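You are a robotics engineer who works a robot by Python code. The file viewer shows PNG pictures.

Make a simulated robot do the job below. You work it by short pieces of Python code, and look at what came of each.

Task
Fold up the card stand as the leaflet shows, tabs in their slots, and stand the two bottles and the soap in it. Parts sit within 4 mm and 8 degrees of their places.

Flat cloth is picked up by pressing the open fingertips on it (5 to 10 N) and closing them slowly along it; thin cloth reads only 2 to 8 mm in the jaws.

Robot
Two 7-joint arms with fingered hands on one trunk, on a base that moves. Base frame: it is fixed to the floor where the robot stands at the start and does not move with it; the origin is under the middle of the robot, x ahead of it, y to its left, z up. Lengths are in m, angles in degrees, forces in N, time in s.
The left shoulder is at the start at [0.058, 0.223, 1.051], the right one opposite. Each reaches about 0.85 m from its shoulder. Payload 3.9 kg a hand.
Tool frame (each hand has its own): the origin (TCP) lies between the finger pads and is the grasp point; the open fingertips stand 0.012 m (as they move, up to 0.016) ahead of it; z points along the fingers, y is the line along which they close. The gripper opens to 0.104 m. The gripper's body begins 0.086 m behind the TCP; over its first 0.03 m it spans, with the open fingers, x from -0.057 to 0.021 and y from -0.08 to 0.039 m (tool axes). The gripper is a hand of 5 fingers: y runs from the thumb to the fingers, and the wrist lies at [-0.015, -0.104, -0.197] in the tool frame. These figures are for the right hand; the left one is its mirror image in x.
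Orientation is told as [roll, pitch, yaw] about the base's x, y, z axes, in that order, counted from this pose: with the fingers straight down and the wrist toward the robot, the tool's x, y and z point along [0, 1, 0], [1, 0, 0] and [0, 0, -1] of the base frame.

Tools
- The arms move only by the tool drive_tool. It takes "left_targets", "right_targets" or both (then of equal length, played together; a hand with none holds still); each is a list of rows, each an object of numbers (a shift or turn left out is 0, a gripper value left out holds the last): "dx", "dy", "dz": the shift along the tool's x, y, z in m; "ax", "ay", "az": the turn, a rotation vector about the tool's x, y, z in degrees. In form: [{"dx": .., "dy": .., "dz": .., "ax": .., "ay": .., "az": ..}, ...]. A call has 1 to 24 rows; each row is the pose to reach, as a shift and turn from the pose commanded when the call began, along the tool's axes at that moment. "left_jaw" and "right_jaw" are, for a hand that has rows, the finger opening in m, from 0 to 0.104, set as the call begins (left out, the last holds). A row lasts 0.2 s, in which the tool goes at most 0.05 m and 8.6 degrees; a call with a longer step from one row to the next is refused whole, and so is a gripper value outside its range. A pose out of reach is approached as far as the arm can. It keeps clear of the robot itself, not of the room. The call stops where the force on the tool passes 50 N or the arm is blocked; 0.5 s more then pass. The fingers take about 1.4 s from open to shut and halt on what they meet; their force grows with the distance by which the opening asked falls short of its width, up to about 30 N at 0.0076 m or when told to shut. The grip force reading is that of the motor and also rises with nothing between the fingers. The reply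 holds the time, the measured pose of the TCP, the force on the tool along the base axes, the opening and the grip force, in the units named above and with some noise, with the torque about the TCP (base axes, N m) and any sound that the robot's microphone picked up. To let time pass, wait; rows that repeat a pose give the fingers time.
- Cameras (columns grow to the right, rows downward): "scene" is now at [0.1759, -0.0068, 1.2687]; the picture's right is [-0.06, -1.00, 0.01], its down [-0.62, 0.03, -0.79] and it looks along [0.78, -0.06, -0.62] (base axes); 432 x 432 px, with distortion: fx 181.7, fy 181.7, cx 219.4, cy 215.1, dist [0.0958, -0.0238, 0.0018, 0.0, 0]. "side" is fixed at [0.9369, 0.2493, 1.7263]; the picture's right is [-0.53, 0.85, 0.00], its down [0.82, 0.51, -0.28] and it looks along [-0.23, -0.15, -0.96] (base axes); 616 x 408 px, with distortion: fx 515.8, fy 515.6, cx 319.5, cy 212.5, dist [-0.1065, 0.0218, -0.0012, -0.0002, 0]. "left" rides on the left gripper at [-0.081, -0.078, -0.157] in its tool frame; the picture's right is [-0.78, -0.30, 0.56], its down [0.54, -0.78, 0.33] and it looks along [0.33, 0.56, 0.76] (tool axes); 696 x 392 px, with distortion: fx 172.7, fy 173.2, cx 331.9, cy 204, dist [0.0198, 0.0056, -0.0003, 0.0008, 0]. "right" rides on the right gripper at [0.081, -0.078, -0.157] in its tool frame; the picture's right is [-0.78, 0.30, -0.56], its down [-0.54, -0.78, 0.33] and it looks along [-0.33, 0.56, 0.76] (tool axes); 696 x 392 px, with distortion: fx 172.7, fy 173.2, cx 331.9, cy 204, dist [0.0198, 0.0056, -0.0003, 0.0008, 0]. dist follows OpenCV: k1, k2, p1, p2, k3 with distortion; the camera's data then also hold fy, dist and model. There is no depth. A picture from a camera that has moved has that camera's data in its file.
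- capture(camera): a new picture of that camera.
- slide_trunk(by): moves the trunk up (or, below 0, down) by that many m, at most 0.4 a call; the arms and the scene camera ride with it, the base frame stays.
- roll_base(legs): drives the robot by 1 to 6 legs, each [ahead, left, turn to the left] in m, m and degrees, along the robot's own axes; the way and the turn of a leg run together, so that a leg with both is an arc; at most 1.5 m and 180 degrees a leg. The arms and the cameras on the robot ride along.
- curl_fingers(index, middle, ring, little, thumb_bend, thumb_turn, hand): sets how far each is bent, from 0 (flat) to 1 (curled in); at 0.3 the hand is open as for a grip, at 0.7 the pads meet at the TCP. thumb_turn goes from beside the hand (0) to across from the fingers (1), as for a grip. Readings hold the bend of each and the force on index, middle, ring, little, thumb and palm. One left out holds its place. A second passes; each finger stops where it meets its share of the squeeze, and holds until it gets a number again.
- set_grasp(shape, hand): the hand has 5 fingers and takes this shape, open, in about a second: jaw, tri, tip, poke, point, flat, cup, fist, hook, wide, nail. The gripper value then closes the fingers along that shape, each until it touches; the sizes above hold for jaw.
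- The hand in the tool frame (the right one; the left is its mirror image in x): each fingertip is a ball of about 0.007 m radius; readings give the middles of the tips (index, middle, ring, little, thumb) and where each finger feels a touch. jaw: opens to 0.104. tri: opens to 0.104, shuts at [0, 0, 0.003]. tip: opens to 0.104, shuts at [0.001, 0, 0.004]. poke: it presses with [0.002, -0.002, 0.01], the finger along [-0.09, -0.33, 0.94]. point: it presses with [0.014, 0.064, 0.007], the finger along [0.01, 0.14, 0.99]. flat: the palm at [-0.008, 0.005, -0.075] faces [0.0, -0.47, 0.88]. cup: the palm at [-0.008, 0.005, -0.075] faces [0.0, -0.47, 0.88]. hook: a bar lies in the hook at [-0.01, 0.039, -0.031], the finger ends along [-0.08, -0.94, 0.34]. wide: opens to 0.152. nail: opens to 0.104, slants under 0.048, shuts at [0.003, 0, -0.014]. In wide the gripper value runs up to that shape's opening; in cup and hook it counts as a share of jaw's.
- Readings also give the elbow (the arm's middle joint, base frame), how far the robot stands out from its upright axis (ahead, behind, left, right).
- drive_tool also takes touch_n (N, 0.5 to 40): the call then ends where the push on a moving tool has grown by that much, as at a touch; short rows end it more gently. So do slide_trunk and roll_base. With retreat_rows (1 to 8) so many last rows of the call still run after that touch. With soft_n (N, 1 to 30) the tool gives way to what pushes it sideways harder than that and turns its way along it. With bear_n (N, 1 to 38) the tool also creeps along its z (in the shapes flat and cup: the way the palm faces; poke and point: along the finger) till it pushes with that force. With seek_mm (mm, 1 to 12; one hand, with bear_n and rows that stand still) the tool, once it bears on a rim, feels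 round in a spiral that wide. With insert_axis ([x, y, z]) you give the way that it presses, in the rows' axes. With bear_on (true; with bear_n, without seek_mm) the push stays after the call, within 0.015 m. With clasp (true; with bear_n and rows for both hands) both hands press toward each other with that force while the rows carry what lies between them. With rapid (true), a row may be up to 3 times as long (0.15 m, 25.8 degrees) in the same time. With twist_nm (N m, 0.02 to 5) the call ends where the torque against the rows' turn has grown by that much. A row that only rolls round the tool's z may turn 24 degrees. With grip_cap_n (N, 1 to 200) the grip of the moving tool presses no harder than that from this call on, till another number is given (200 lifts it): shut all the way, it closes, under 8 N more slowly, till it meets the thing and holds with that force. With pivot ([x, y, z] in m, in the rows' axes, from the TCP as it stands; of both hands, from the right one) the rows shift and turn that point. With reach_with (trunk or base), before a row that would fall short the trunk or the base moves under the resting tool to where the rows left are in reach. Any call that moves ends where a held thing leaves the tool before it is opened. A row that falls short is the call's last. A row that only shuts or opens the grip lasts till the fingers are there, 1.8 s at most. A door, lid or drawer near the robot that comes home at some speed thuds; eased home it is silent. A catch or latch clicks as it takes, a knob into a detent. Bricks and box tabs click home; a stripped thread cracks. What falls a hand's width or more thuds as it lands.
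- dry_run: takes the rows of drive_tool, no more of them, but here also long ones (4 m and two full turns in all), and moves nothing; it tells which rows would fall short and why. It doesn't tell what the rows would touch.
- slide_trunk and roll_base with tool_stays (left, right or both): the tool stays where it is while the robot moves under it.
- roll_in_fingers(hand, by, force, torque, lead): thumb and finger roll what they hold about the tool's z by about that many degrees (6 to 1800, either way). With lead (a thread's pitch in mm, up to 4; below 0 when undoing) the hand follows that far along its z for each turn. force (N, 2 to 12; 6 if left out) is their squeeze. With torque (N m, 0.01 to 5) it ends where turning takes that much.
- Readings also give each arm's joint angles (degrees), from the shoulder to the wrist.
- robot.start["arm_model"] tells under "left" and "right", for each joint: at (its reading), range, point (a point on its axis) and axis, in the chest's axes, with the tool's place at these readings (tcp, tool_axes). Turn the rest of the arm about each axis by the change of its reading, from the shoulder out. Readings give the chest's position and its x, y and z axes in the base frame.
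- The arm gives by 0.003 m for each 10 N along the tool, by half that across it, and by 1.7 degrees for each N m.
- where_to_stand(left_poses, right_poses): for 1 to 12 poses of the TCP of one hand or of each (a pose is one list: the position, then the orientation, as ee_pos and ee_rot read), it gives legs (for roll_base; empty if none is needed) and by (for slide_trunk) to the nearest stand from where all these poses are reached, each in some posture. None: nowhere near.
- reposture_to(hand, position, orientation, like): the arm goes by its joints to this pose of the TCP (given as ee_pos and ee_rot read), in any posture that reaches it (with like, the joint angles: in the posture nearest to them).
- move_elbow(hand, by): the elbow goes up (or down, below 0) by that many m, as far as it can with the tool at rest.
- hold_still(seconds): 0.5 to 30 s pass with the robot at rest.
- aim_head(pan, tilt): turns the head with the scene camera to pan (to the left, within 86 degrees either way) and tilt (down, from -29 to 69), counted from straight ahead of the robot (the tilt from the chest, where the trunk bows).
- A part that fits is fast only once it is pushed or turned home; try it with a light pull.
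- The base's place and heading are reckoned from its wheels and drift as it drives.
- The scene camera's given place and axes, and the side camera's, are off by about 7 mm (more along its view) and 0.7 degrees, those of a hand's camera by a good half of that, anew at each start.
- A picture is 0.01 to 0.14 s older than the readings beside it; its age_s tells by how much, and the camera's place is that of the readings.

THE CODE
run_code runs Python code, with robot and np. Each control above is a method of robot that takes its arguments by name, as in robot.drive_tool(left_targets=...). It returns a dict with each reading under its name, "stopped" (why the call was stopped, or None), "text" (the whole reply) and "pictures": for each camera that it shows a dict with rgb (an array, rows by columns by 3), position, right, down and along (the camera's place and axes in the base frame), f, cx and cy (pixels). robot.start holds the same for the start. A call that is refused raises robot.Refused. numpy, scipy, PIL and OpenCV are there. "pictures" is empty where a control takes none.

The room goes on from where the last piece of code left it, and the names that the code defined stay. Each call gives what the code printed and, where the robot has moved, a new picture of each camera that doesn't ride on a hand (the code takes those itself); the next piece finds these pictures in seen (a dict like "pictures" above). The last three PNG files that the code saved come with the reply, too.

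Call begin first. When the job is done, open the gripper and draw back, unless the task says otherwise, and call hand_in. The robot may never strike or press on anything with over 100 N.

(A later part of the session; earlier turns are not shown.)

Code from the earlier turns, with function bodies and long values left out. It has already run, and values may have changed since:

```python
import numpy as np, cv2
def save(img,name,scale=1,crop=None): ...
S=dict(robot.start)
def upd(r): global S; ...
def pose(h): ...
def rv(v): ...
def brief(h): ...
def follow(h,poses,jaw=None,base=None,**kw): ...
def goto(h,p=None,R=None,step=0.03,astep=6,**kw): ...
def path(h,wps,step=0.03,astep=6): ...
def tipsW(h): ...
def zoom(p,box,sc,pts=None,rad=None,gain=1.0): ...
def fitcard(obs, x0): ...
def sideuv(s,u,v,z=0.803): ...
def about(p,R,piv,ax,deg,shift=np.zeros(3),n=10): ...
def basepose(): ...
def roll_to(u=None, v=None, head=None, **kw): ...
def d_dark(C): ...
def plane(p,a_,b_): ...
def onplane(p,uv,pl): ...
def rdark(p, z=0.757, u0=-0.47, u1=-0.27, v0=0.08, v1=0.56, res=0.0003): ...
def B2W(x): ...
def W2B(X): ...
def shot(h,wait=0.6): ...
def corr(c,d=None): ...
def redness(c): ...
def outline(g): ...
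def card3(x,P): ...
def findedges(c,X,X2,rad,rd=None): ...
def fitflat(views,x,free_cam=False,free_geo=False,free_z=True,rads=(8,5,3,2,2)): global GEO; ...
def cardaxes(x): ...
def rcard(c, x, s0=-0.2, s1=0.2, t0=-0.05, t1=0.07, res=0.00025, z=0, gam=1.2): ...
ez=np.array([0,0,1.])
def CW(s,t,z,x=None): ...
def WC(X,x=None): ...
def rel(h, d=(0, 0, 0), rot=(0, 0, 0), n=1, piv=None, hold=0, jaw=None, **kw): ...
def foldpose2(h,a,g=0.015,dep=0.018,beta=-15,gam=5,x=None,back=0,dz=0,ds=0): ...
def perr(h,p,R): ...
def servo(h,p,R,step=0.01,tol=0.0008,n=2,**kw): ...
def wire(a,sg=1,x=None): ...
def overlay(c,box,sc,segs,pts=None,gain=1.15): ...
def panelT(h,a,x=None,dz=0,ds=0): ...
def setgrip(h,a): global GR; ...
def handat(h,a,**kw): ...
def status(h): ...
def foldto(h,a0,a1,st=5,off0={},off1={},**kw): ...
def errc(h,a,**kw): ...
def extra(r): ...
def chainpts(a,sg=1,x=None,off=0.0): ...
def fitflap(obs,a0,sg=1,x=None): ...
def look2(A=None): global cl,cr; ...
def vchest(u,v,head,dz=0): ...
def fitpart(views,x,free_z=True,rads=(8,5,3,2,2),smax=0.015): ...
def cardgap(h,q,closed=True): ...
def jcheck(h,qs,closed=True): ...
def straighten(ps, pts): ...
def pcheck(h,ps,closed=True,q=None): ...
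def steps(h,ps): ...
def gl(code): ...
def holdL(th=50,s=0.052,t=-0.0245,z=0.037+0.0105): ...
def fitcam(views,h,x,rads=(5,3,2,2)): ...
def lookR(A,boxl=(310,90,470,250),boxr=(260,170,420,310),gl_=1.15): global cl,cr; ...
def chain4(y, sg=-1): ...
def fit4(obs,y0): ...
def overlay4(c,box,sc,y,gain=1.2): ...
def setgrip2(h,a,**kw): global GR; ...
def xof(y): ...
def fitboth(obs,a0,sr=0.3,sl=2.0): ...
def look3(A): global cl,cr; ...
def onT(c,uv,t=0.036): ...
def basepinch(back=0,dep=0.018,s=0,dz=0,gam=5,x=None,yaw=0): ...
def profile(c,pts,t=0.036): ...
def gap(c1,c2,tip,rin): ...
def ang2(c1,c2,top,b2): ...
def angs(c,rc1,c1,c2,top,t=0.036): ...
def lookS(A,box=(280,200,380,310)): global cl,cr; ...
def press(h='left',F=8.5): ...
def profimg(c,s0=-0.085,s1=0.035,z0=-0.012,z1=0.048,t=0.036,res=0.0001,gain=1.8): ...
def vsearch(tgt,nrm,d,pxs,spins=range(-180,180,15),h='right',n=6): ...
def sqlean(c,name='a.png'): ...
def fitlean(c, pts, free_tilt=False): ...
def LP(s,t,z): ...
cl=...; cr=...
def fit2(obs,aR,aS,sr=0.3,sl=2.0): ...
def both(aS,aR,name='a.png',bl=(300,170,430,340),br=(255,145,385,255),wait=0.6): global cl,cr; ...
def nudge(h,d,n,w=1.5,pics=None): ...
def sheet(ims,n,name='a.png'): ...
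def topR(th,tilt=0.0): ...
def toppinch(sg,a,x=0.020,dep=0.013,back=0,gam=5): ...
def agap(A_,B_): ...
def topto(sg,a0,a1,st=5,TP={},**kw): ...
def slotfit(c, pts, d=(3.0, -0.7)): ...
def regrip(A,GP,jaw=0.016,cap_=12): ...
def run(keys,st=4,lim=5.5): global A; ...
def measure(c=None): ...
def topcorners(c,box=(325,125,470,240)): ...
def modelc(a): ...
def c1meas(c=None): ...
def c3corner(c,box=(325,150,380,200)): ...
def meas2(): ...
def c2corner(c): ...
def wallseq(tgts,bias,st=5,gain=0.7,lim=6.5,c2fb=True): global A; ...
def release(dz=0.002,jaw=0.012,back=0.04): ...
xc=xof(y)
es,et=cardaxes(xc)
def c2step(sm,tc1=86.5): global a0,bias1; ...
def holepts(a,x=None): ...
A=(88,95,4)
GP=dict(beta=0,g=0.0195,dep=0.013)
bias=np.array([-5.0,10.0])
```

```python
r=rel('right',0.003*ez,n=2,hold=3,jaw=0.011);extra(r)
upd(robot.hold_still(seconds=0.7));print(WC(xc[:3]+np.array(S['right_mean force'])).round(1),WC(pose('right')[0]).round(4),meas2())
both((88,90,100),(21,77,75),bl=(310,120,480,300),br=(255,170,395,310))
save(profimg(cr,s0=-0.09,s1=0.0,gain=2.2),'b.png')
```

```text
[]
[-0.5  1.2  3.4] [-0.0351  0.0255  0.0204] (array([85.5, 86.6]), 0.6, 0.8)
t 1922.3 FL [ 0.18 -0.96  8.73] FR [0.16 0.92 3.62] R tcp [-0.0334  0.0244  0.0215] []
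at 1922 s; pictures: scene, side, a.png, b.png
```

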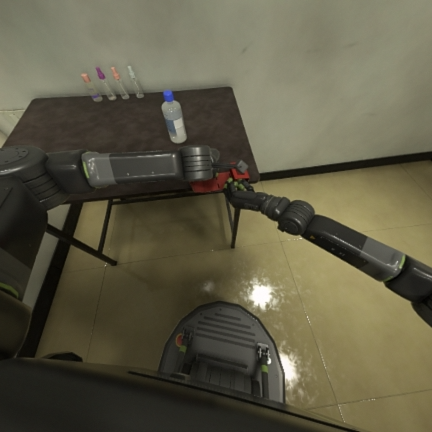

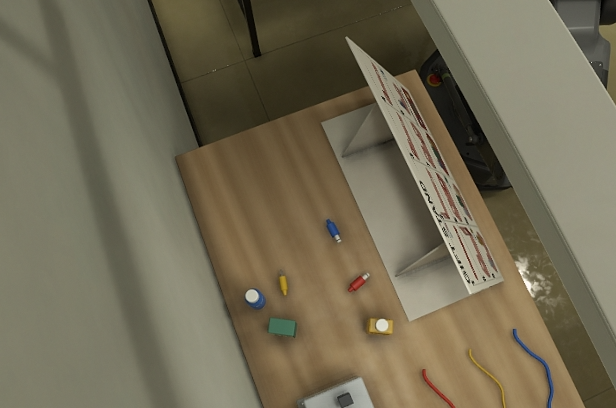

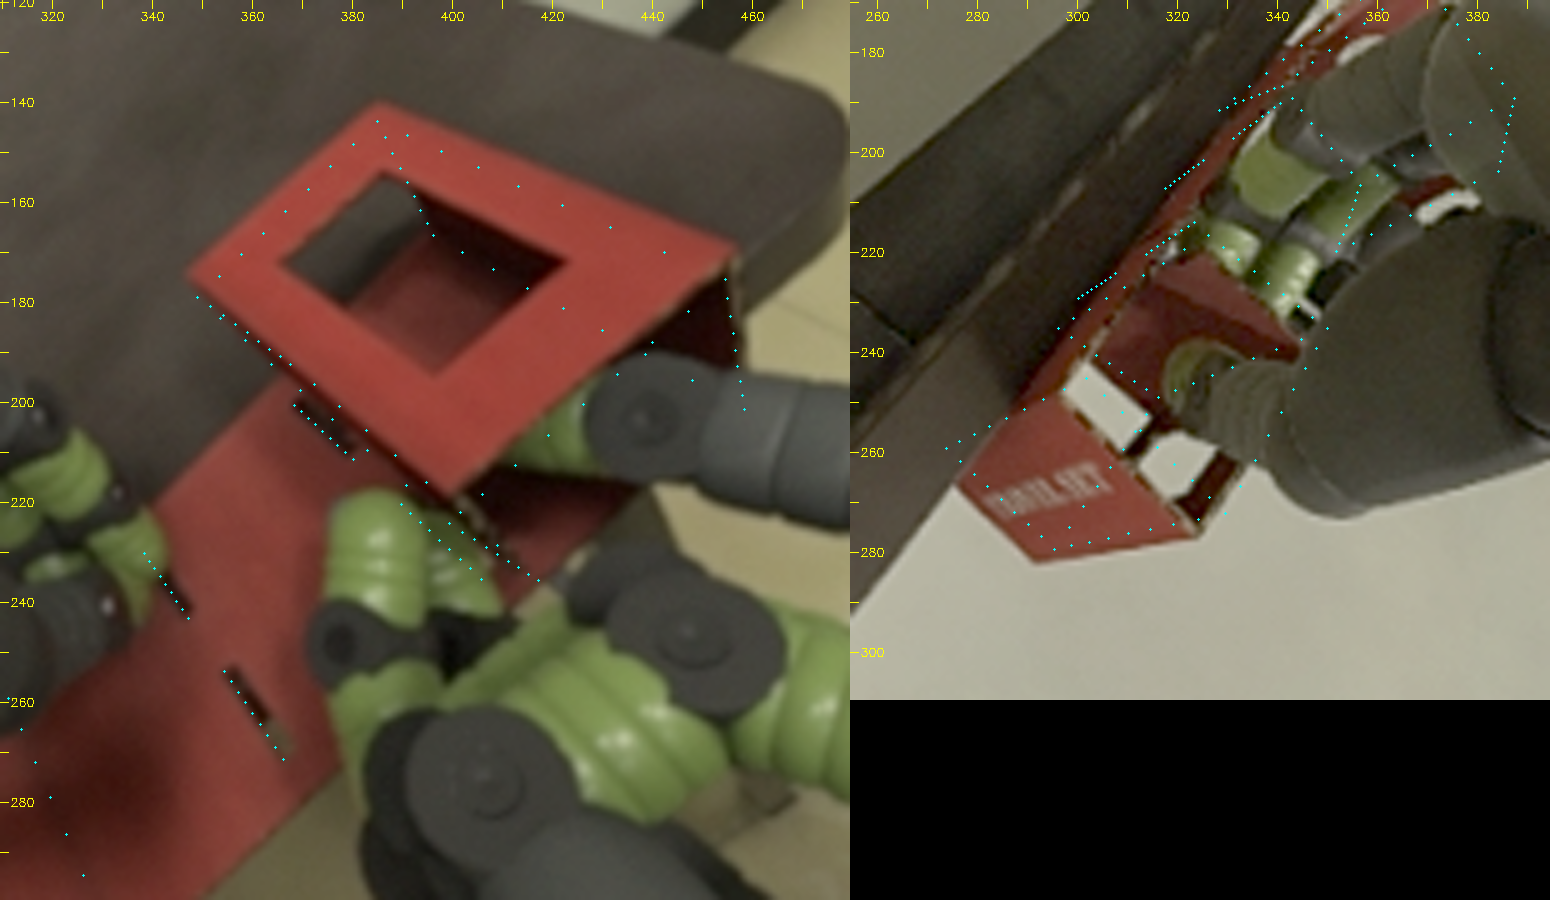

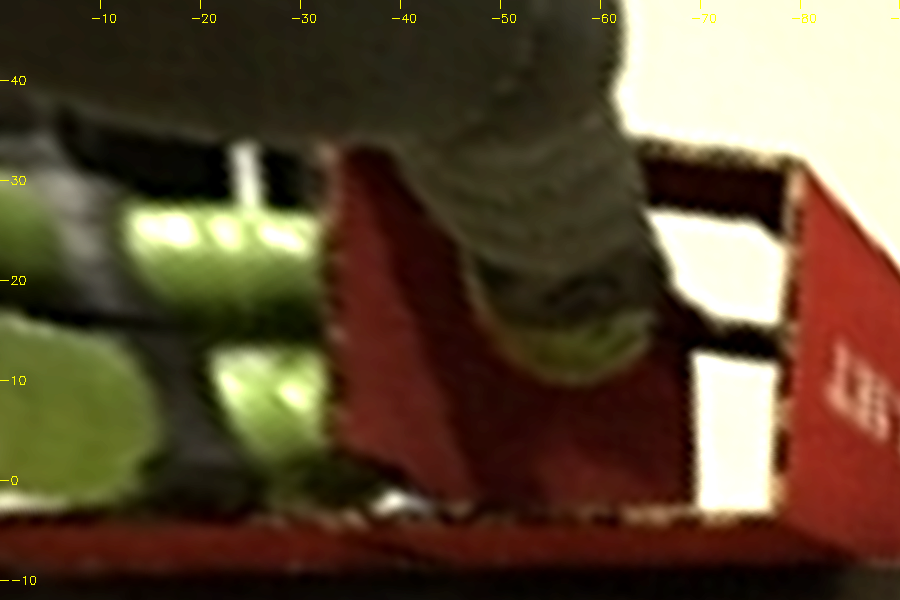

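```python
r=rel('right',0.012*et+0.001*ez+0.001*es,n=4);extra(r);print(WC(xc[:3]+np.array(S['right_mean force'])).round(1),meas2())
r=rel('right',0.028*et+0.001*ez,n=4);extra(r)
r=upd(robot.hold_still(seconds=1.5));extra(r);print(meas2())
both((88,90,92),(21,77,75),bl=(310,120,480,300),br=(235,170,375,310))
save(profimg(cr,s0=-0.09,s1=0.0,gain=2.2),'b.png')
```

```text
[]
[0.2 0.9 3.6] (array([86.5, 87.7]), 0.5, 0.7)
[]
[]
(array([86.9, 87.8]), 0.5, 0.6)
t 1927.3 FL [ 0.13 -0.6   8.48] FR [-0.12 -0.28 -0.11] R tcp [-0.0345  0.064   0.0217] []
at 1927 s; pictures: scene, side, a.png, b.png
```

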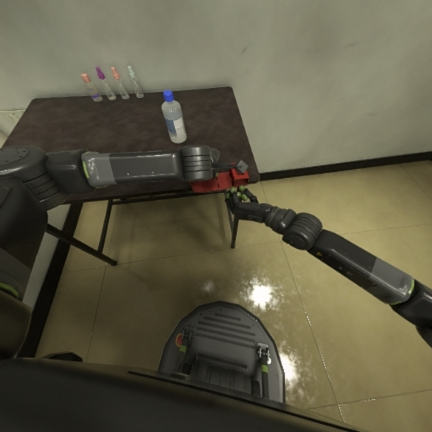

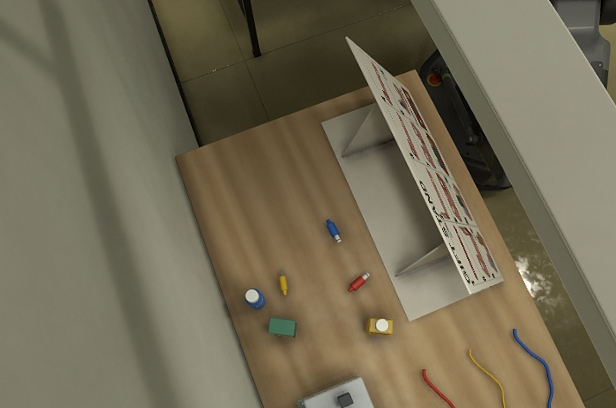

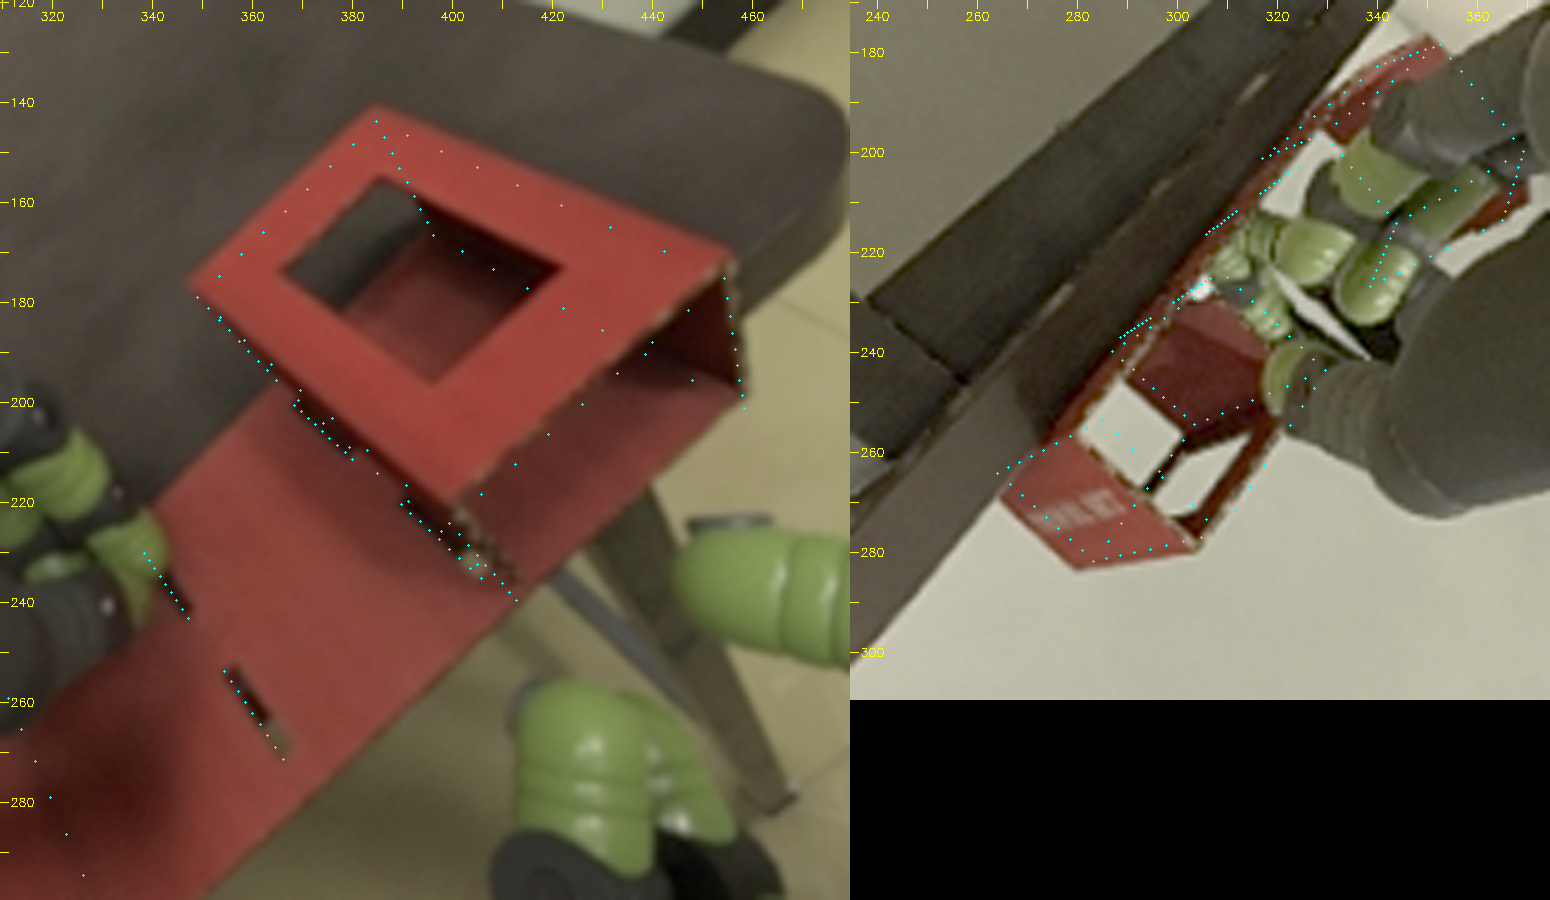

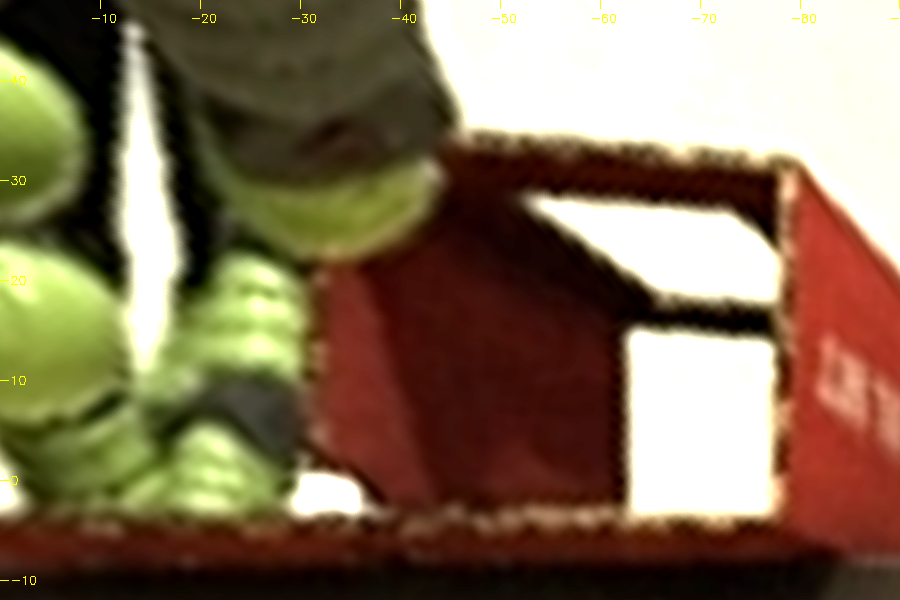

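```python
Rq=foldpose2('right',(90,90,90),**GP)[1]
r=goto('right',CW(-0.043,0.064,0.029),Rq,step=0.008,jaw=0.066)
servo('right',CW(-0.043,0.064,0.029),Rq)
print(WC(tipsW('right')).round(4))
```

```text
servo right [0.0013 0.2856]
[[-0.0028  0.0631  0.0188]
 [-0.0026  0.0635  0.0354]
 [-0.0549  0.117   0.0531]
 [-0.0561  0.1237  0.0653]
 [-0.0841  0.0577  0.028 ]]
at 1932 s; pictures: scene, side
```

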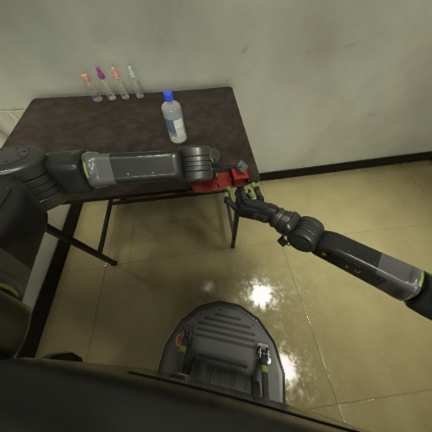

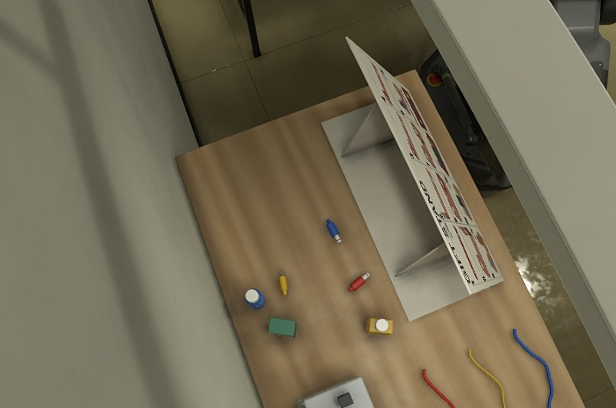

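```python
r=goto('right',CW(-0.045,0.060,0.029),Rq,step=0.008)
r=goto('right',CW(-0.045,0.030,0.029),Rq,step=0.006,touch_n=3);print(r['stopped'])
upd(robot.hold_still(seconds=0.6));print(WC(tipsW('right'))[4].round(4),meas2())
for k in range(7):
    r=rel('right',0.001*es,n=1,hold=1);hd=[l for l in r['text'].split('\n') if 'heard' in l]
    r=upd(robot.hold_still(seconds=1.0));hd+=[l for l in r['text'].split('\n') if 'heard' in l]
    m=meas2();print(WC(tipsW('right'))[4].round(4),m,WC(xc[:3]+np.array(S['right_mean force'])).round(1),hd)
    if hd or m[0][0]>91.5 or m[0].sum()>178.5:break
both((89,90,90),(21,77,75),bl=(310,120,480,300),br=(235,170,375,310))
```

```text
None
[-0.0871  0.0228  0.0288] (array([89.6, 87.4]), 0.4, 0.8)
[-0.0866  0.0233  0.0295] (array([89.6, 87.6]), 0.5, 0.7) [-0.1 -0.1  0.1] []
[-0.0843  0.0218  0.03  ] (array([90.5, 86.8]), 0.5, 0.7) [ 0.   0.  -0.2] []
[-0.0831  0.0231  0.0302] (array([91.9, 86.7]), 0.5, 0.8) [-0.3  0.2 -0.2] ['heard: click, click']
t 1939.8 FL [ 0.58 -0.3   8.84] FR [-0.23 -0.15 -0.4 ] R tcp [-0.0423  0.0287  0.0298] []
at 1940 s; pictures: scene, side, a.png
```

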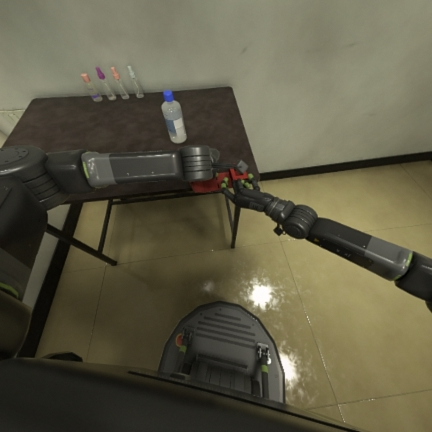

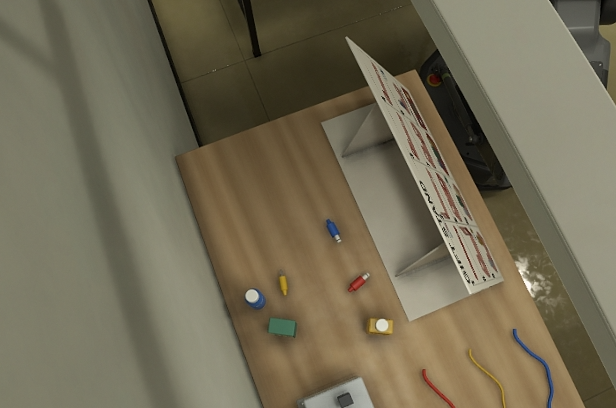

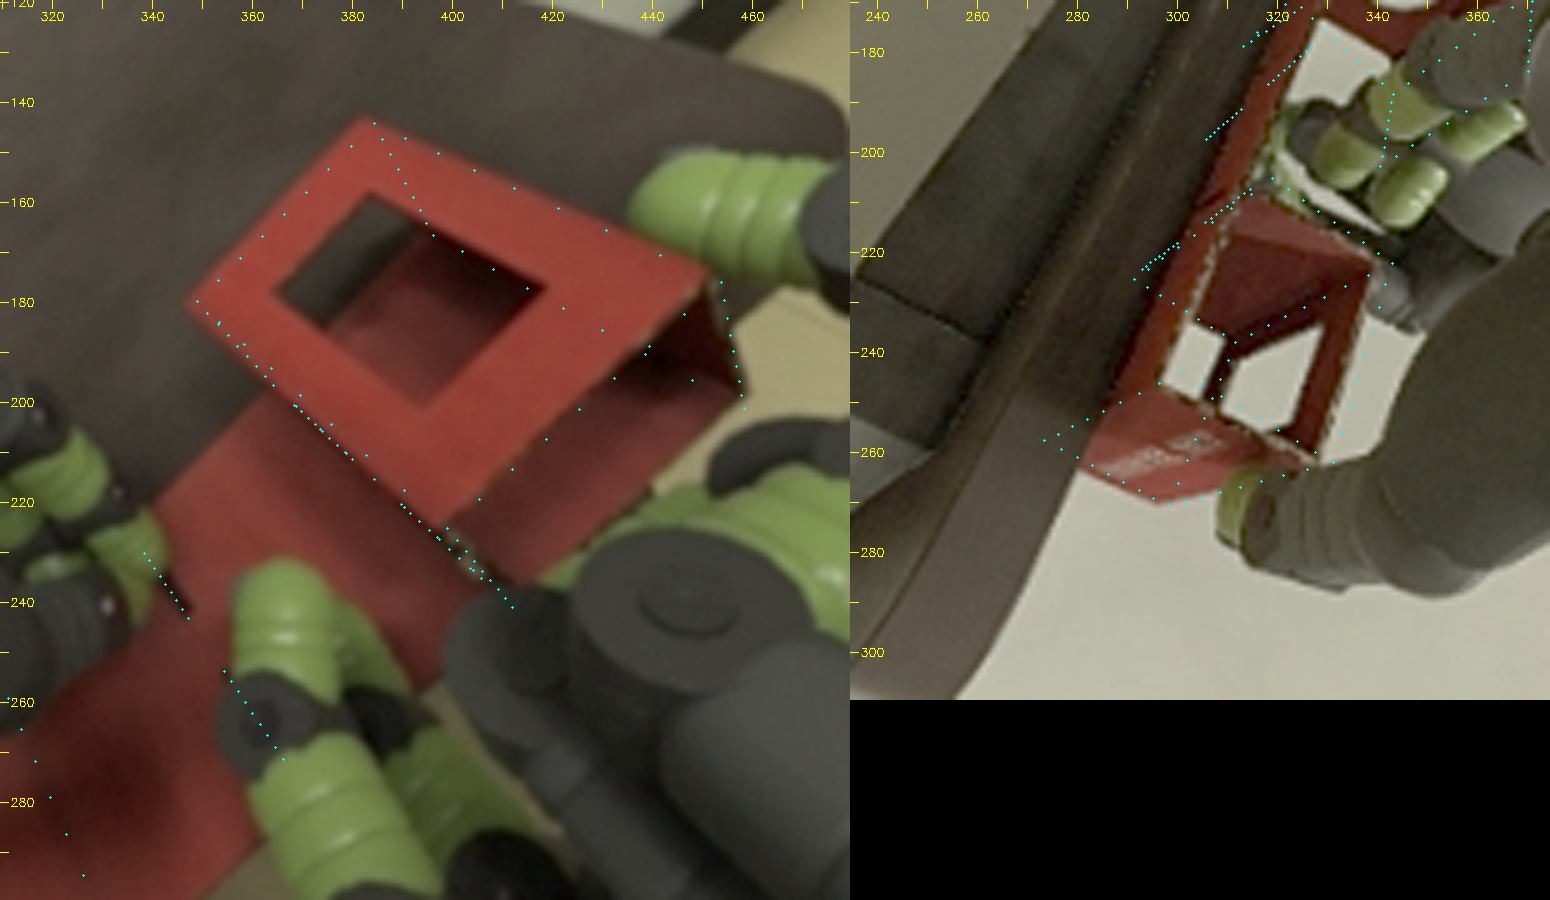

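```python
r=rel('right',-0.008*es,n=3);extra(r);upd(robot.hold_still(seconds=1.0));print(meas2())
r=rel('right',0.04*et,n=4);extra(r);r=upd(robot.hold_still(seconds=3.0));extra(r);print(meas2())
both((89,90,90),(21,77,75),bl=(310,120,480,300),br=(235,170,375,310))
save(profimg(cr,s0=-0.09,s1=0.0,gain=2.2),'b.png')
```

```text
[]
(array([92. , 86.6]), 0.5, 0.8)
[]
[]
(array([91.9, 86.7]), 0.5, 0.8)
t 1946.6 FL [ 0.55 -0.19  8.51] FR [-0.12  0.21 -0.27] R tcp [-0.0512  0.0676  0.0309] []
at 1947 s; pictures: scene, side, a.png, b.png
```

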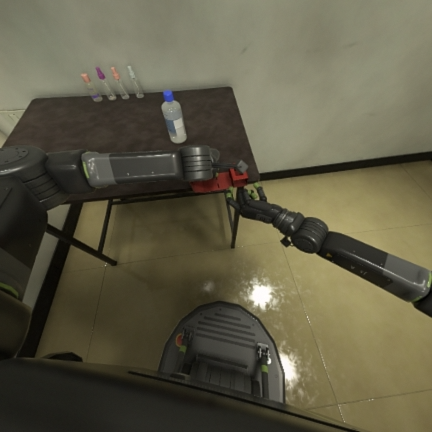

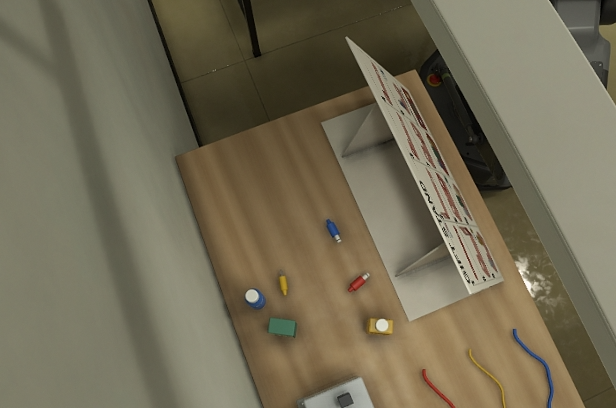

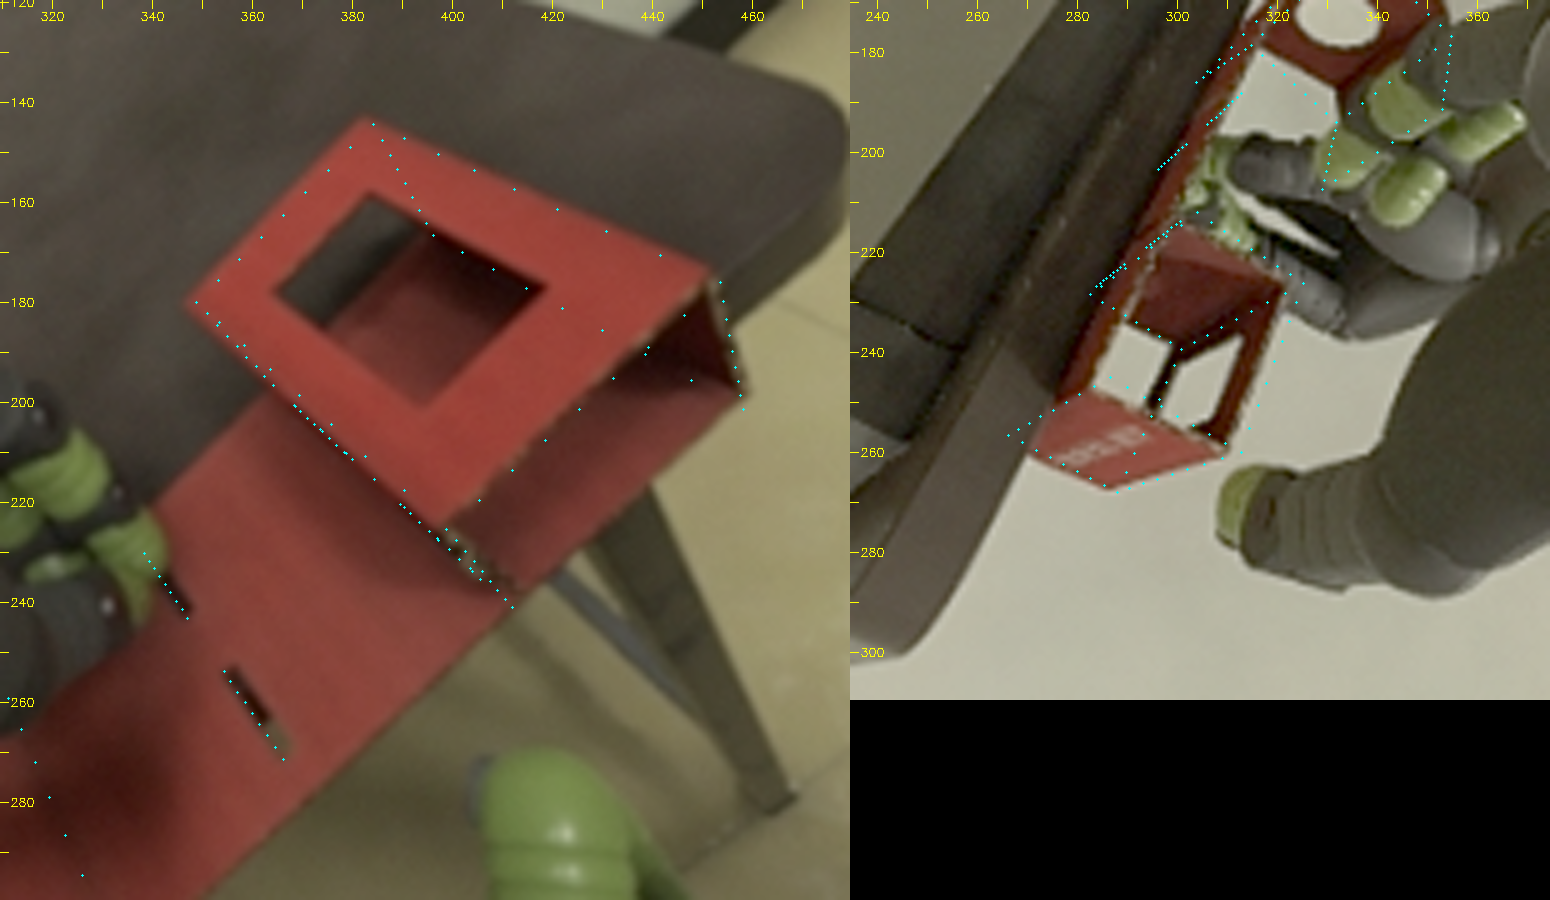

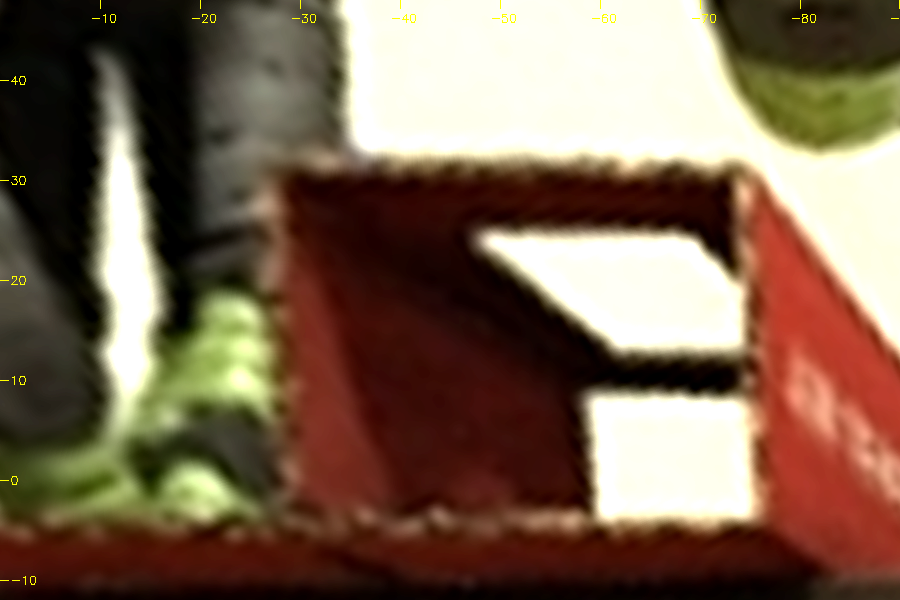

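```python
r=rel('right',0.07*et-0.06*es,n=4,jaw=0.014);brief('right')
def turnposes(th0,th1,c0,c1,ph0,z=0.031,tilt=0.0,st=5,rad=0.048):
    # stand centre goes c0->c1 (card s,t), box sits at -rad along the turned s axis; ph0 = turn already made
    n=int(abs(th1-th0)/st+0.999);out=[]
    for k in range(n+1):
        w=k/n;d=(th1-th0)*w;c=CW(*(np.array(c0)*(1-w)+np.array(c1)*w),z)
        out.append((c-rad*(rv([0,0,ph0+d])@es),topR(th0+d,tilt)))
    return out
q=np.array(S['left_joint angles'])
p,R=pose('left')
for th0 in(180,150,120):
  for tilt in (0,0.14,0.3):
    ps=path('left',[(p+0.07*ez,None),(CW(-0.048,0,0.08),topR(100,tilt)),(CW(-0.048,0,0.08),topR(th0,tilt)),(CW(-0.048,0,0.031),None)])
    print(th0,tilt);Q=pcheck('left',ps)
ps=turnposes(180,0,(0,0),(0,0),0,tilt=0.14);Q=pcheck('left',ps[::-1],q=None);print(Q[::4].round())
```

```text
right t 1948.0 UV [-0.2322  0.4425  0.7894] rot [-90.1, 0.3, -30.4] F [-0.4, -0.3, 0.7] w 0.0164 ff 0.2 [0.0, 0.0, 0.0, 0.1, 0.0, 0.0] q [55.5, 57.1, -85.5, 113.8, -126.0, -19.0, 89.3] elb [0.1756 0.7434 0.9181] stop None
180 0
left 24 err 0.0002 marg 0.0 clear [0.386 0.347 0.62  0.022 0.121] card -0.016 arm 0.107 q [  98.  -18. -115.   21.   93. -111.  146.]
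180 0.14
left 24 err 0.0135 marg 0.0 clear [0.386 0.347 0.62  0.018 0.111] card -0.016 arm 0.101 q [  95.  -23. -117.   14.   88. -115.  142.]
180 0.3
left 24 err 0.0341 marg 0.0 clear [0.386 0.347 0.62  0.013 0.11 ] card -0.016 arm 0.095 q [  98.  -23. -134.   20.  101. -115.  144.]
150 0
left 19 err 0.0001 marg 0.0 clear [0.386 0.347 0.62  0.022 0.151] card -0.016 arm 0.11 q [  95.   -3.  -95.   55.   64. -111.  135.]
150 0.14
left 19 err 0.0001 marg 0.0 clear [0.386 0.347 0.62  0.018 0.138] card -0.016 arm 0.099 q [  97.   -9. -105.   49.   68. -111.  136.]
150 0.3
left 19 err 0.0001 marg 0.0 clear [0.386 0.347 0.62  0.009 0.124] card -0.016 arm 0.083 q [  98.  -16. -116.   42.   72. -112.  134.]
120 0
left 14 err 0.0 marg 3.0 clear [0.386 0.347 0.62  0.022 0.174] card -0.016 arm 0.106 q [  87.    7.  -83.   75.   43. -108.  112.]
120 0.14
left 14 err 0.0002 marg 0.0 clear [0.386 0.347 0.62  0.022 0.169] card -0.016 arm 0.087 q [  87.    4.  -86.   76.   37. -111.  114.]
120 0.3
left 14 err 0.0001 marg 0.0 clear [0.386 0.347 0.62  0.022 0.163] card -0.016 arm 0.059 q [  91.    1.  -97.   76.   39. -112.  120.]
left 37 err 0.0135 marg 0.0 clear [0.386 0.347 0.557 0.016 0.114] card -0.018 arm 0.07 q [  95.  -23. -117.   14.   88. -115.  142.]
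[[  94.   47.  -96.   90.  114.  -41.  -41.]
 [ 104.   49. -110.  104.   80.  -28.   12.]
 [  99.   47. -104.  114.   46.  -45.   58.]
 [  95.   40. -101.  117.   36.  -68.   82.]
 [  94.   29.  -98.  114.   36.  -89.  100.]
 [  92.   18.  -95.  104.   40. -104.  114.]
 [  90.    8.  -92.   89.   44. -115.  124.]
 [  96.   -1.  -99.   70.   60. -115.  138.]
 [  97.  -12. -105.   45.   73. -115.  143.]
 [  95.  -23. -117.   14.   88. -115.  142.]]
at 1948 s; pictures: scene, side
```

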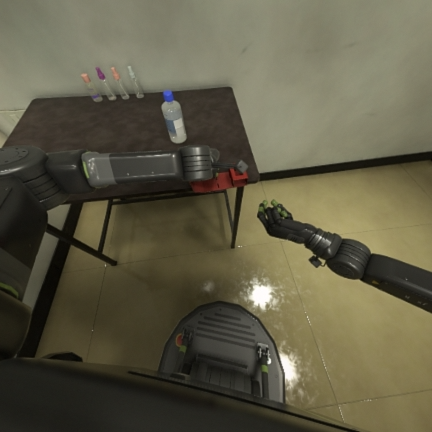

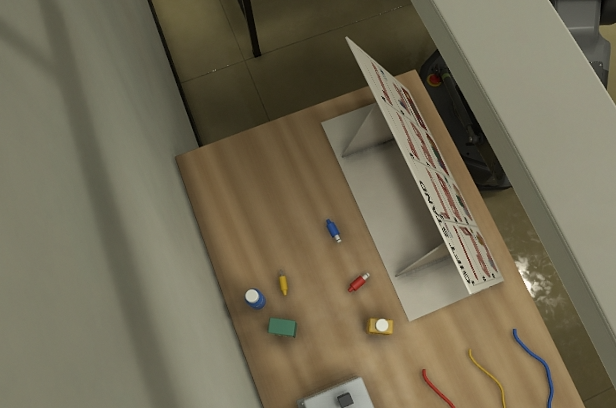

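```python
for tilt in (0,-0.1,-0.2):
    ps=turnposes(180,0,(0,-0.02),(0,-0.02),0,tilt=tilt);print(tilt);Q=pcheck('left',ps[::-1],q=None);print(Q[[0,18,24,30,36]].round())
print('two stage')
ps=path('left',[(p+0.07*ez,None),(CW(-0.048,0,0.08),topR(0)),(CW(-0.048,0,0.031),None)]);Q=pcheck('left',ps)
ps2=turnposes(0,-60,(0,0),(0.02,-0.06),0);Q2=pcheck('left',ps2,q=Q[-1]);print(Q2[::3].round())
ps3=turnposes(120,0,(0.02,-0.06),(0,0),-60);Q3=pcheck('left',ps3[::-1]);print(Q3[::4].round())
```

```text
0
left 37 err 0.0067 marg 0.5 clear [0.386 0.347 0.581 0.022 0.114] card -0.018 arm 0.098 q [  93.  -23.  -92.    7.   64. -112.  136.]
[[  95.   41.  -94.   83.  108.  -51.  -37.]
 [  99.   24. -101.  103.   50.  -87.  103.]
 [  96.   11.  -97.   85.   57. -103.  123.]
 [  94.   -2.  -93.   58.   62. -113.  137.]
 [  93.  -23.  -92.    7.   64. -112.  136.]]
-0.1
left 37 err 0.0002 marg 3.7 clear [0.386 0.347 0.597 0.016 0.131] card -0.018 arm 0.102 q [  95.  -13.  -93.   24.   72. -111.  145.]
[[  95.   38.  -93.   81.  104.  -56.  -32.]
 [ 101.   24. -101.   99.   58.  -84.  100.]
 [  99.   13.  -98.   84.   64.  -98.  122.]
 [  96.    2.  -95.   61.   69. -108.  138.]
 [  95.  -13.  -93.   24.   72. -111.  145.]]
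-0.2
left 37 err 0.0001 marg 7.1 clear [0.386 0.347 0.616 0.011 0.147] card -0.019 arm 0.106 q [  96.   -6.  -94.   37.   79. -108.  152.]
[[  96.   35.  -93.   79.  100.  -62.  -29.]
 [ 102.   24. -101.   95.   65.  -81.   95.]
 [ 100.   14.  -99.   83.   69.  -94.  120.]
 [  98.    5.  -97.   64.   75. -103.  138.]
 [  96.   -6.  -94.   37.   79. -108.  152.]]
two stage
left 18 err 0.0001 marg 34.3 clear [0.386 0.347 0.611 0.022 0.22 ] card -0.016 arm 0.11 q [ 88.  27. -83.  77.  95. -55. -26.]
left 13 err 0.0002 marg 16.3 clear [0.386 0.347 0.673 0.022 0.178] card 0.013 arm 0.105 q [  91.    8.  -79.   31.  112.  -99. -106.]
[[  88.   27.  -83.   77.   95.  -55.  -26.]
 [  87.   25.  -80.   68.  105.  -64.  -48.]
 [  88.   20.  -78.   58.  110.  -75.  -68.]
 [  89.   15.  -77.   46.  113.  -87.  -86.]
 [  91.    8.  -79.   31.  112.  -99. -106.]]
left 25 err 0.0001 marg 15.7 clear [0.386 0.347 0.575 0.022 0.19 ] card -0.018 arm 0.123 q [ 97.  14. -97.  81.  56. -99. 117.]
[[  95.   43.  -95.   88.  106.  -49.  -32.]
 [ 101.   45. -103.   99.   85.  -41.    6.]
 [ 102.   44. -104.  106.   62.  -48.   45.]
 [ 100.   39. -102.  108.   51.  -63.   72.]
 [  99.   31. -101.  104.   49.  -78.   91.]
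 [  98.   23.  -99.   95.   52.  -90.  106.]
 [  97.   14.  -97.   81.   56.  -99.  117.]]
at 1948 s; pictures: none, as the robot has not moved
```

```python
r=rel('left',0.007*ez,n=3,hold=2);extra(r);brief('left')
r=rel('left',0.004*ez-0.014*es,n=3);extra(r)
r=rel('left',0.045*ez-0.012*es,n=5);extra(r)
r=rel('left',0.03*ez-0.015*es,n=3);extra(r)
both((92,87,92),(21,77,75),bl=(200,140,420,360),br=(235,170,375,310))
save(zoom(cl,(180,120,480,390),4,gain=1.3),'b.png')
```

```text
[]
left t 1949.7 UV [-0.3901  0.2996  0.7717] rot [0.0, -8.4, -140.8] F [0.8, -0.3, -0.2] w 0.0 ff 7.8 [0.1, 0.0, 0.0, 0.0, 0.1, 0.0] q [84.5, 36.4, -88.7, 105.8, 31.1, -76.0, 81.9] elb [-0.2447 -0.0507  0.9797] stop None
[]
[]
[]
t 1953.9 FL [ 0.28 -0.34  0.03] FR [ 0.06  0.26 -0.13] R tcp [-0.1108  0.1378  0.0292] []
at 1954 s; pictures: scene, side, a.png, b.png
```

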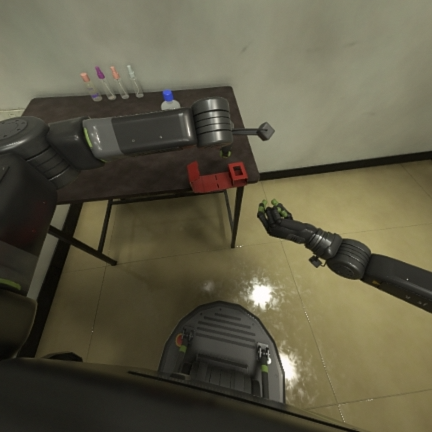

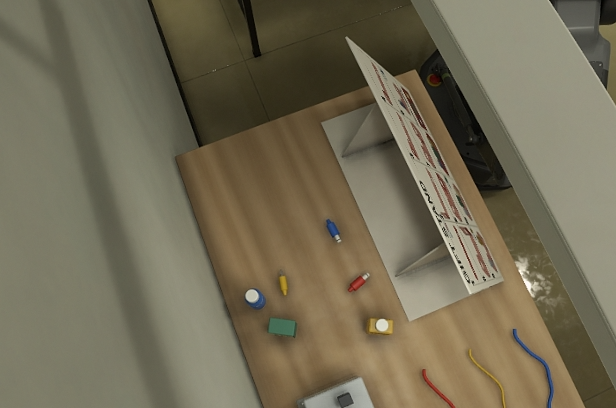

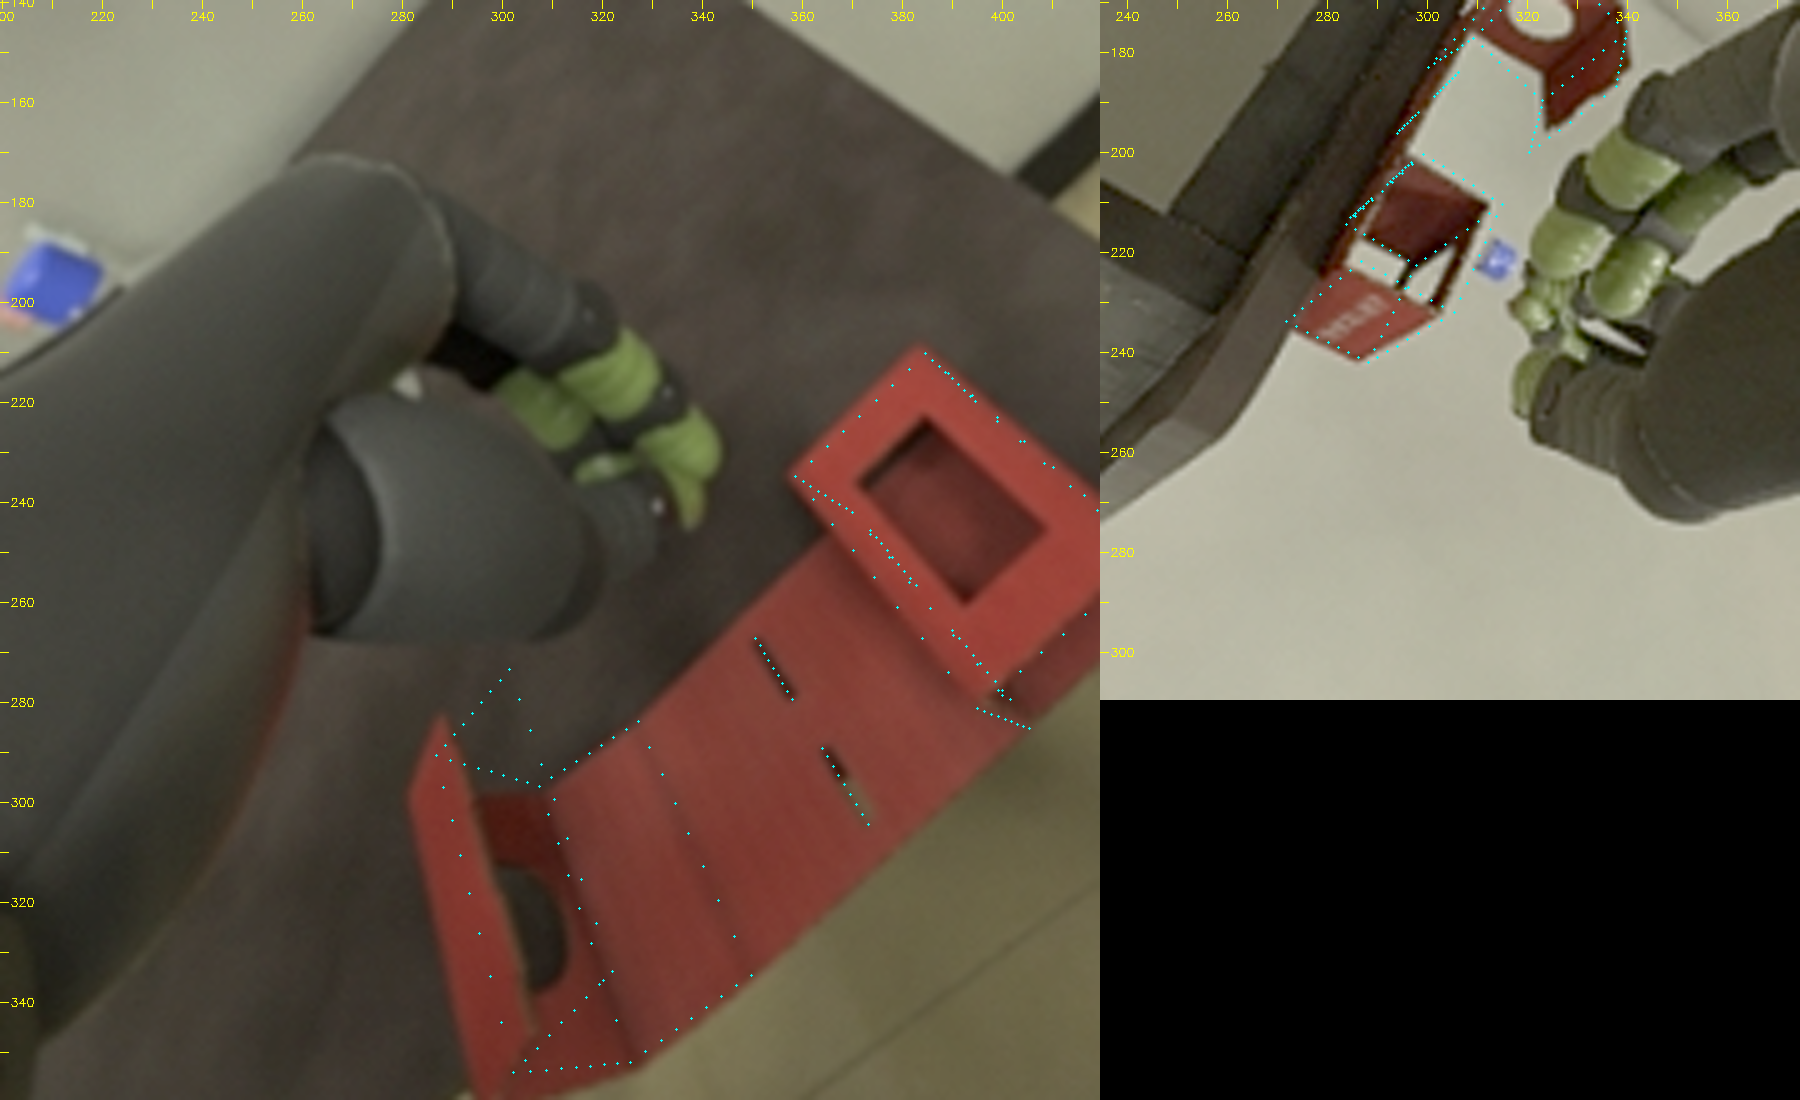

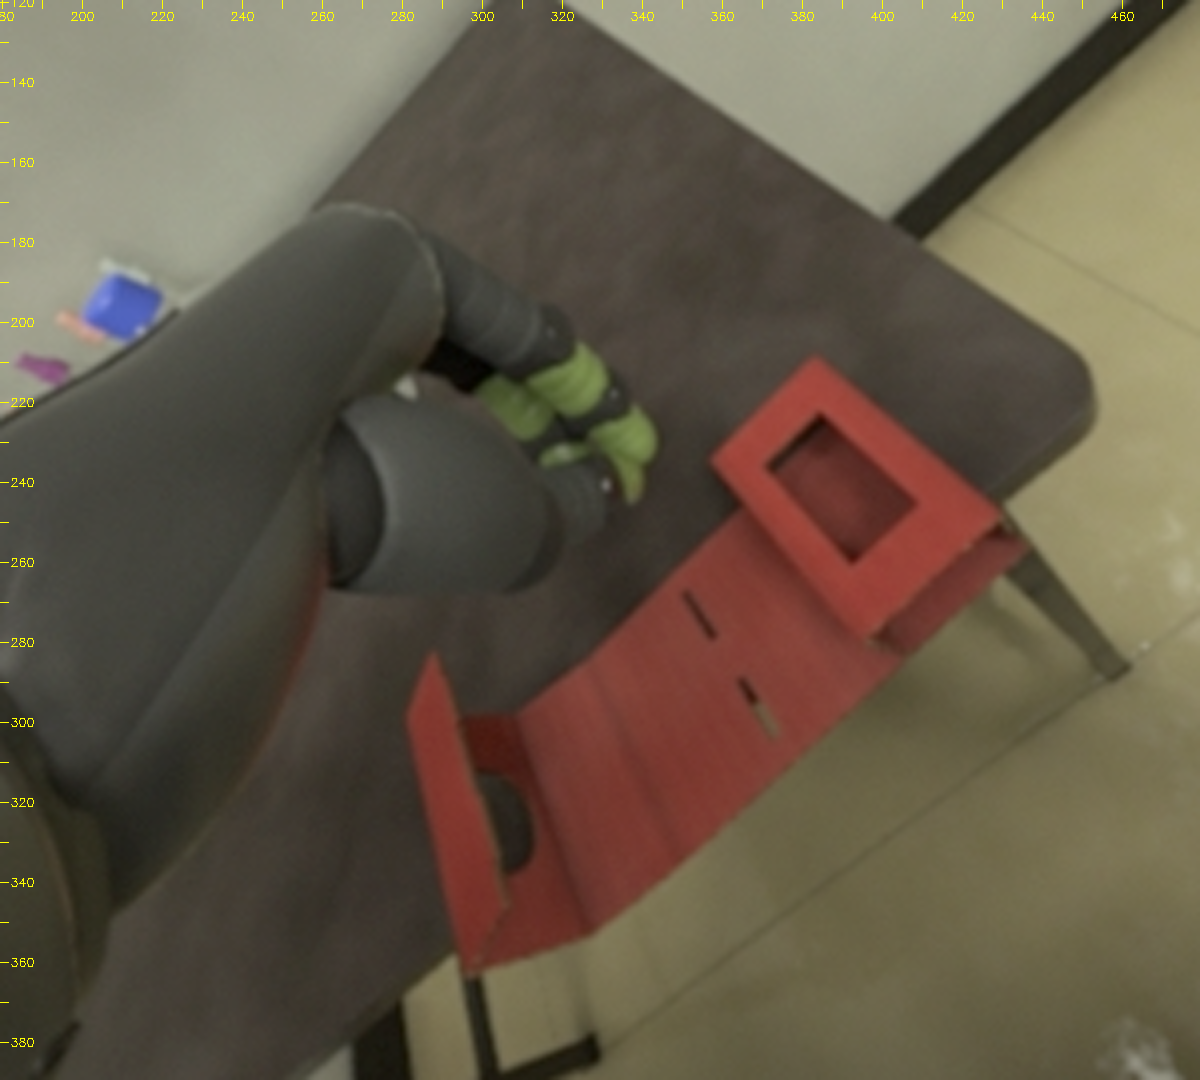

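```python
ps=path('left',[(CW(-0.0475,-0.002,0.085),topR(0))]);pcheck('left',ps)
r=follow('left',ps,jaw=0.068);servo('left',CW(-0.0475,-0.002,0.06),topR(0));brief('left')
print(WC(tipsW('left')).round(4))
both((92,87,92),(20,72,58),bl=(280,170,420,330),br=(255,150,375,270))
```

```text
left 13 err 0.0001 marg 36.1 clear [0.386 0.346 0.636 0.076 0.22 ] card 0.05 arm 0.13 q [ 92.  27. -79.  78.  96. -61. -24.]
servo left [0.0012 0.0221]
left t 1960.4 UV [-0.3716  0.3782  0.8188] rot [0.0, 0.0, 144.9] F [0.3, 0.9, -0.9] w 0.0685 ff 0.0 [0.0, 0.0, 0.0, 0.1, 0.0, 0.1] q [89.8, 28.0, -79.9, 78.1, 94.7, -59.0, -24.4] elb [-0.2562 -0.0025  1.0026] stop None
[[-0.0886  0.0078  0.055 ]
 [-0.0876 -0.0108  0.055 ]
 [-0.0403 -0.0278  0.1147]
 [-0.0395 -0.0372  0.1207]
 [-0.0052 -0.0023  0.0554]]
t 1961.0 FL [ 0.41 -0.08 -0.41] FR [ 0.12 -0.19  0.33] R tcp [-0.1108  0.1378  0.0292] []
at 1961 s; pictures: scene, side, a.png
```

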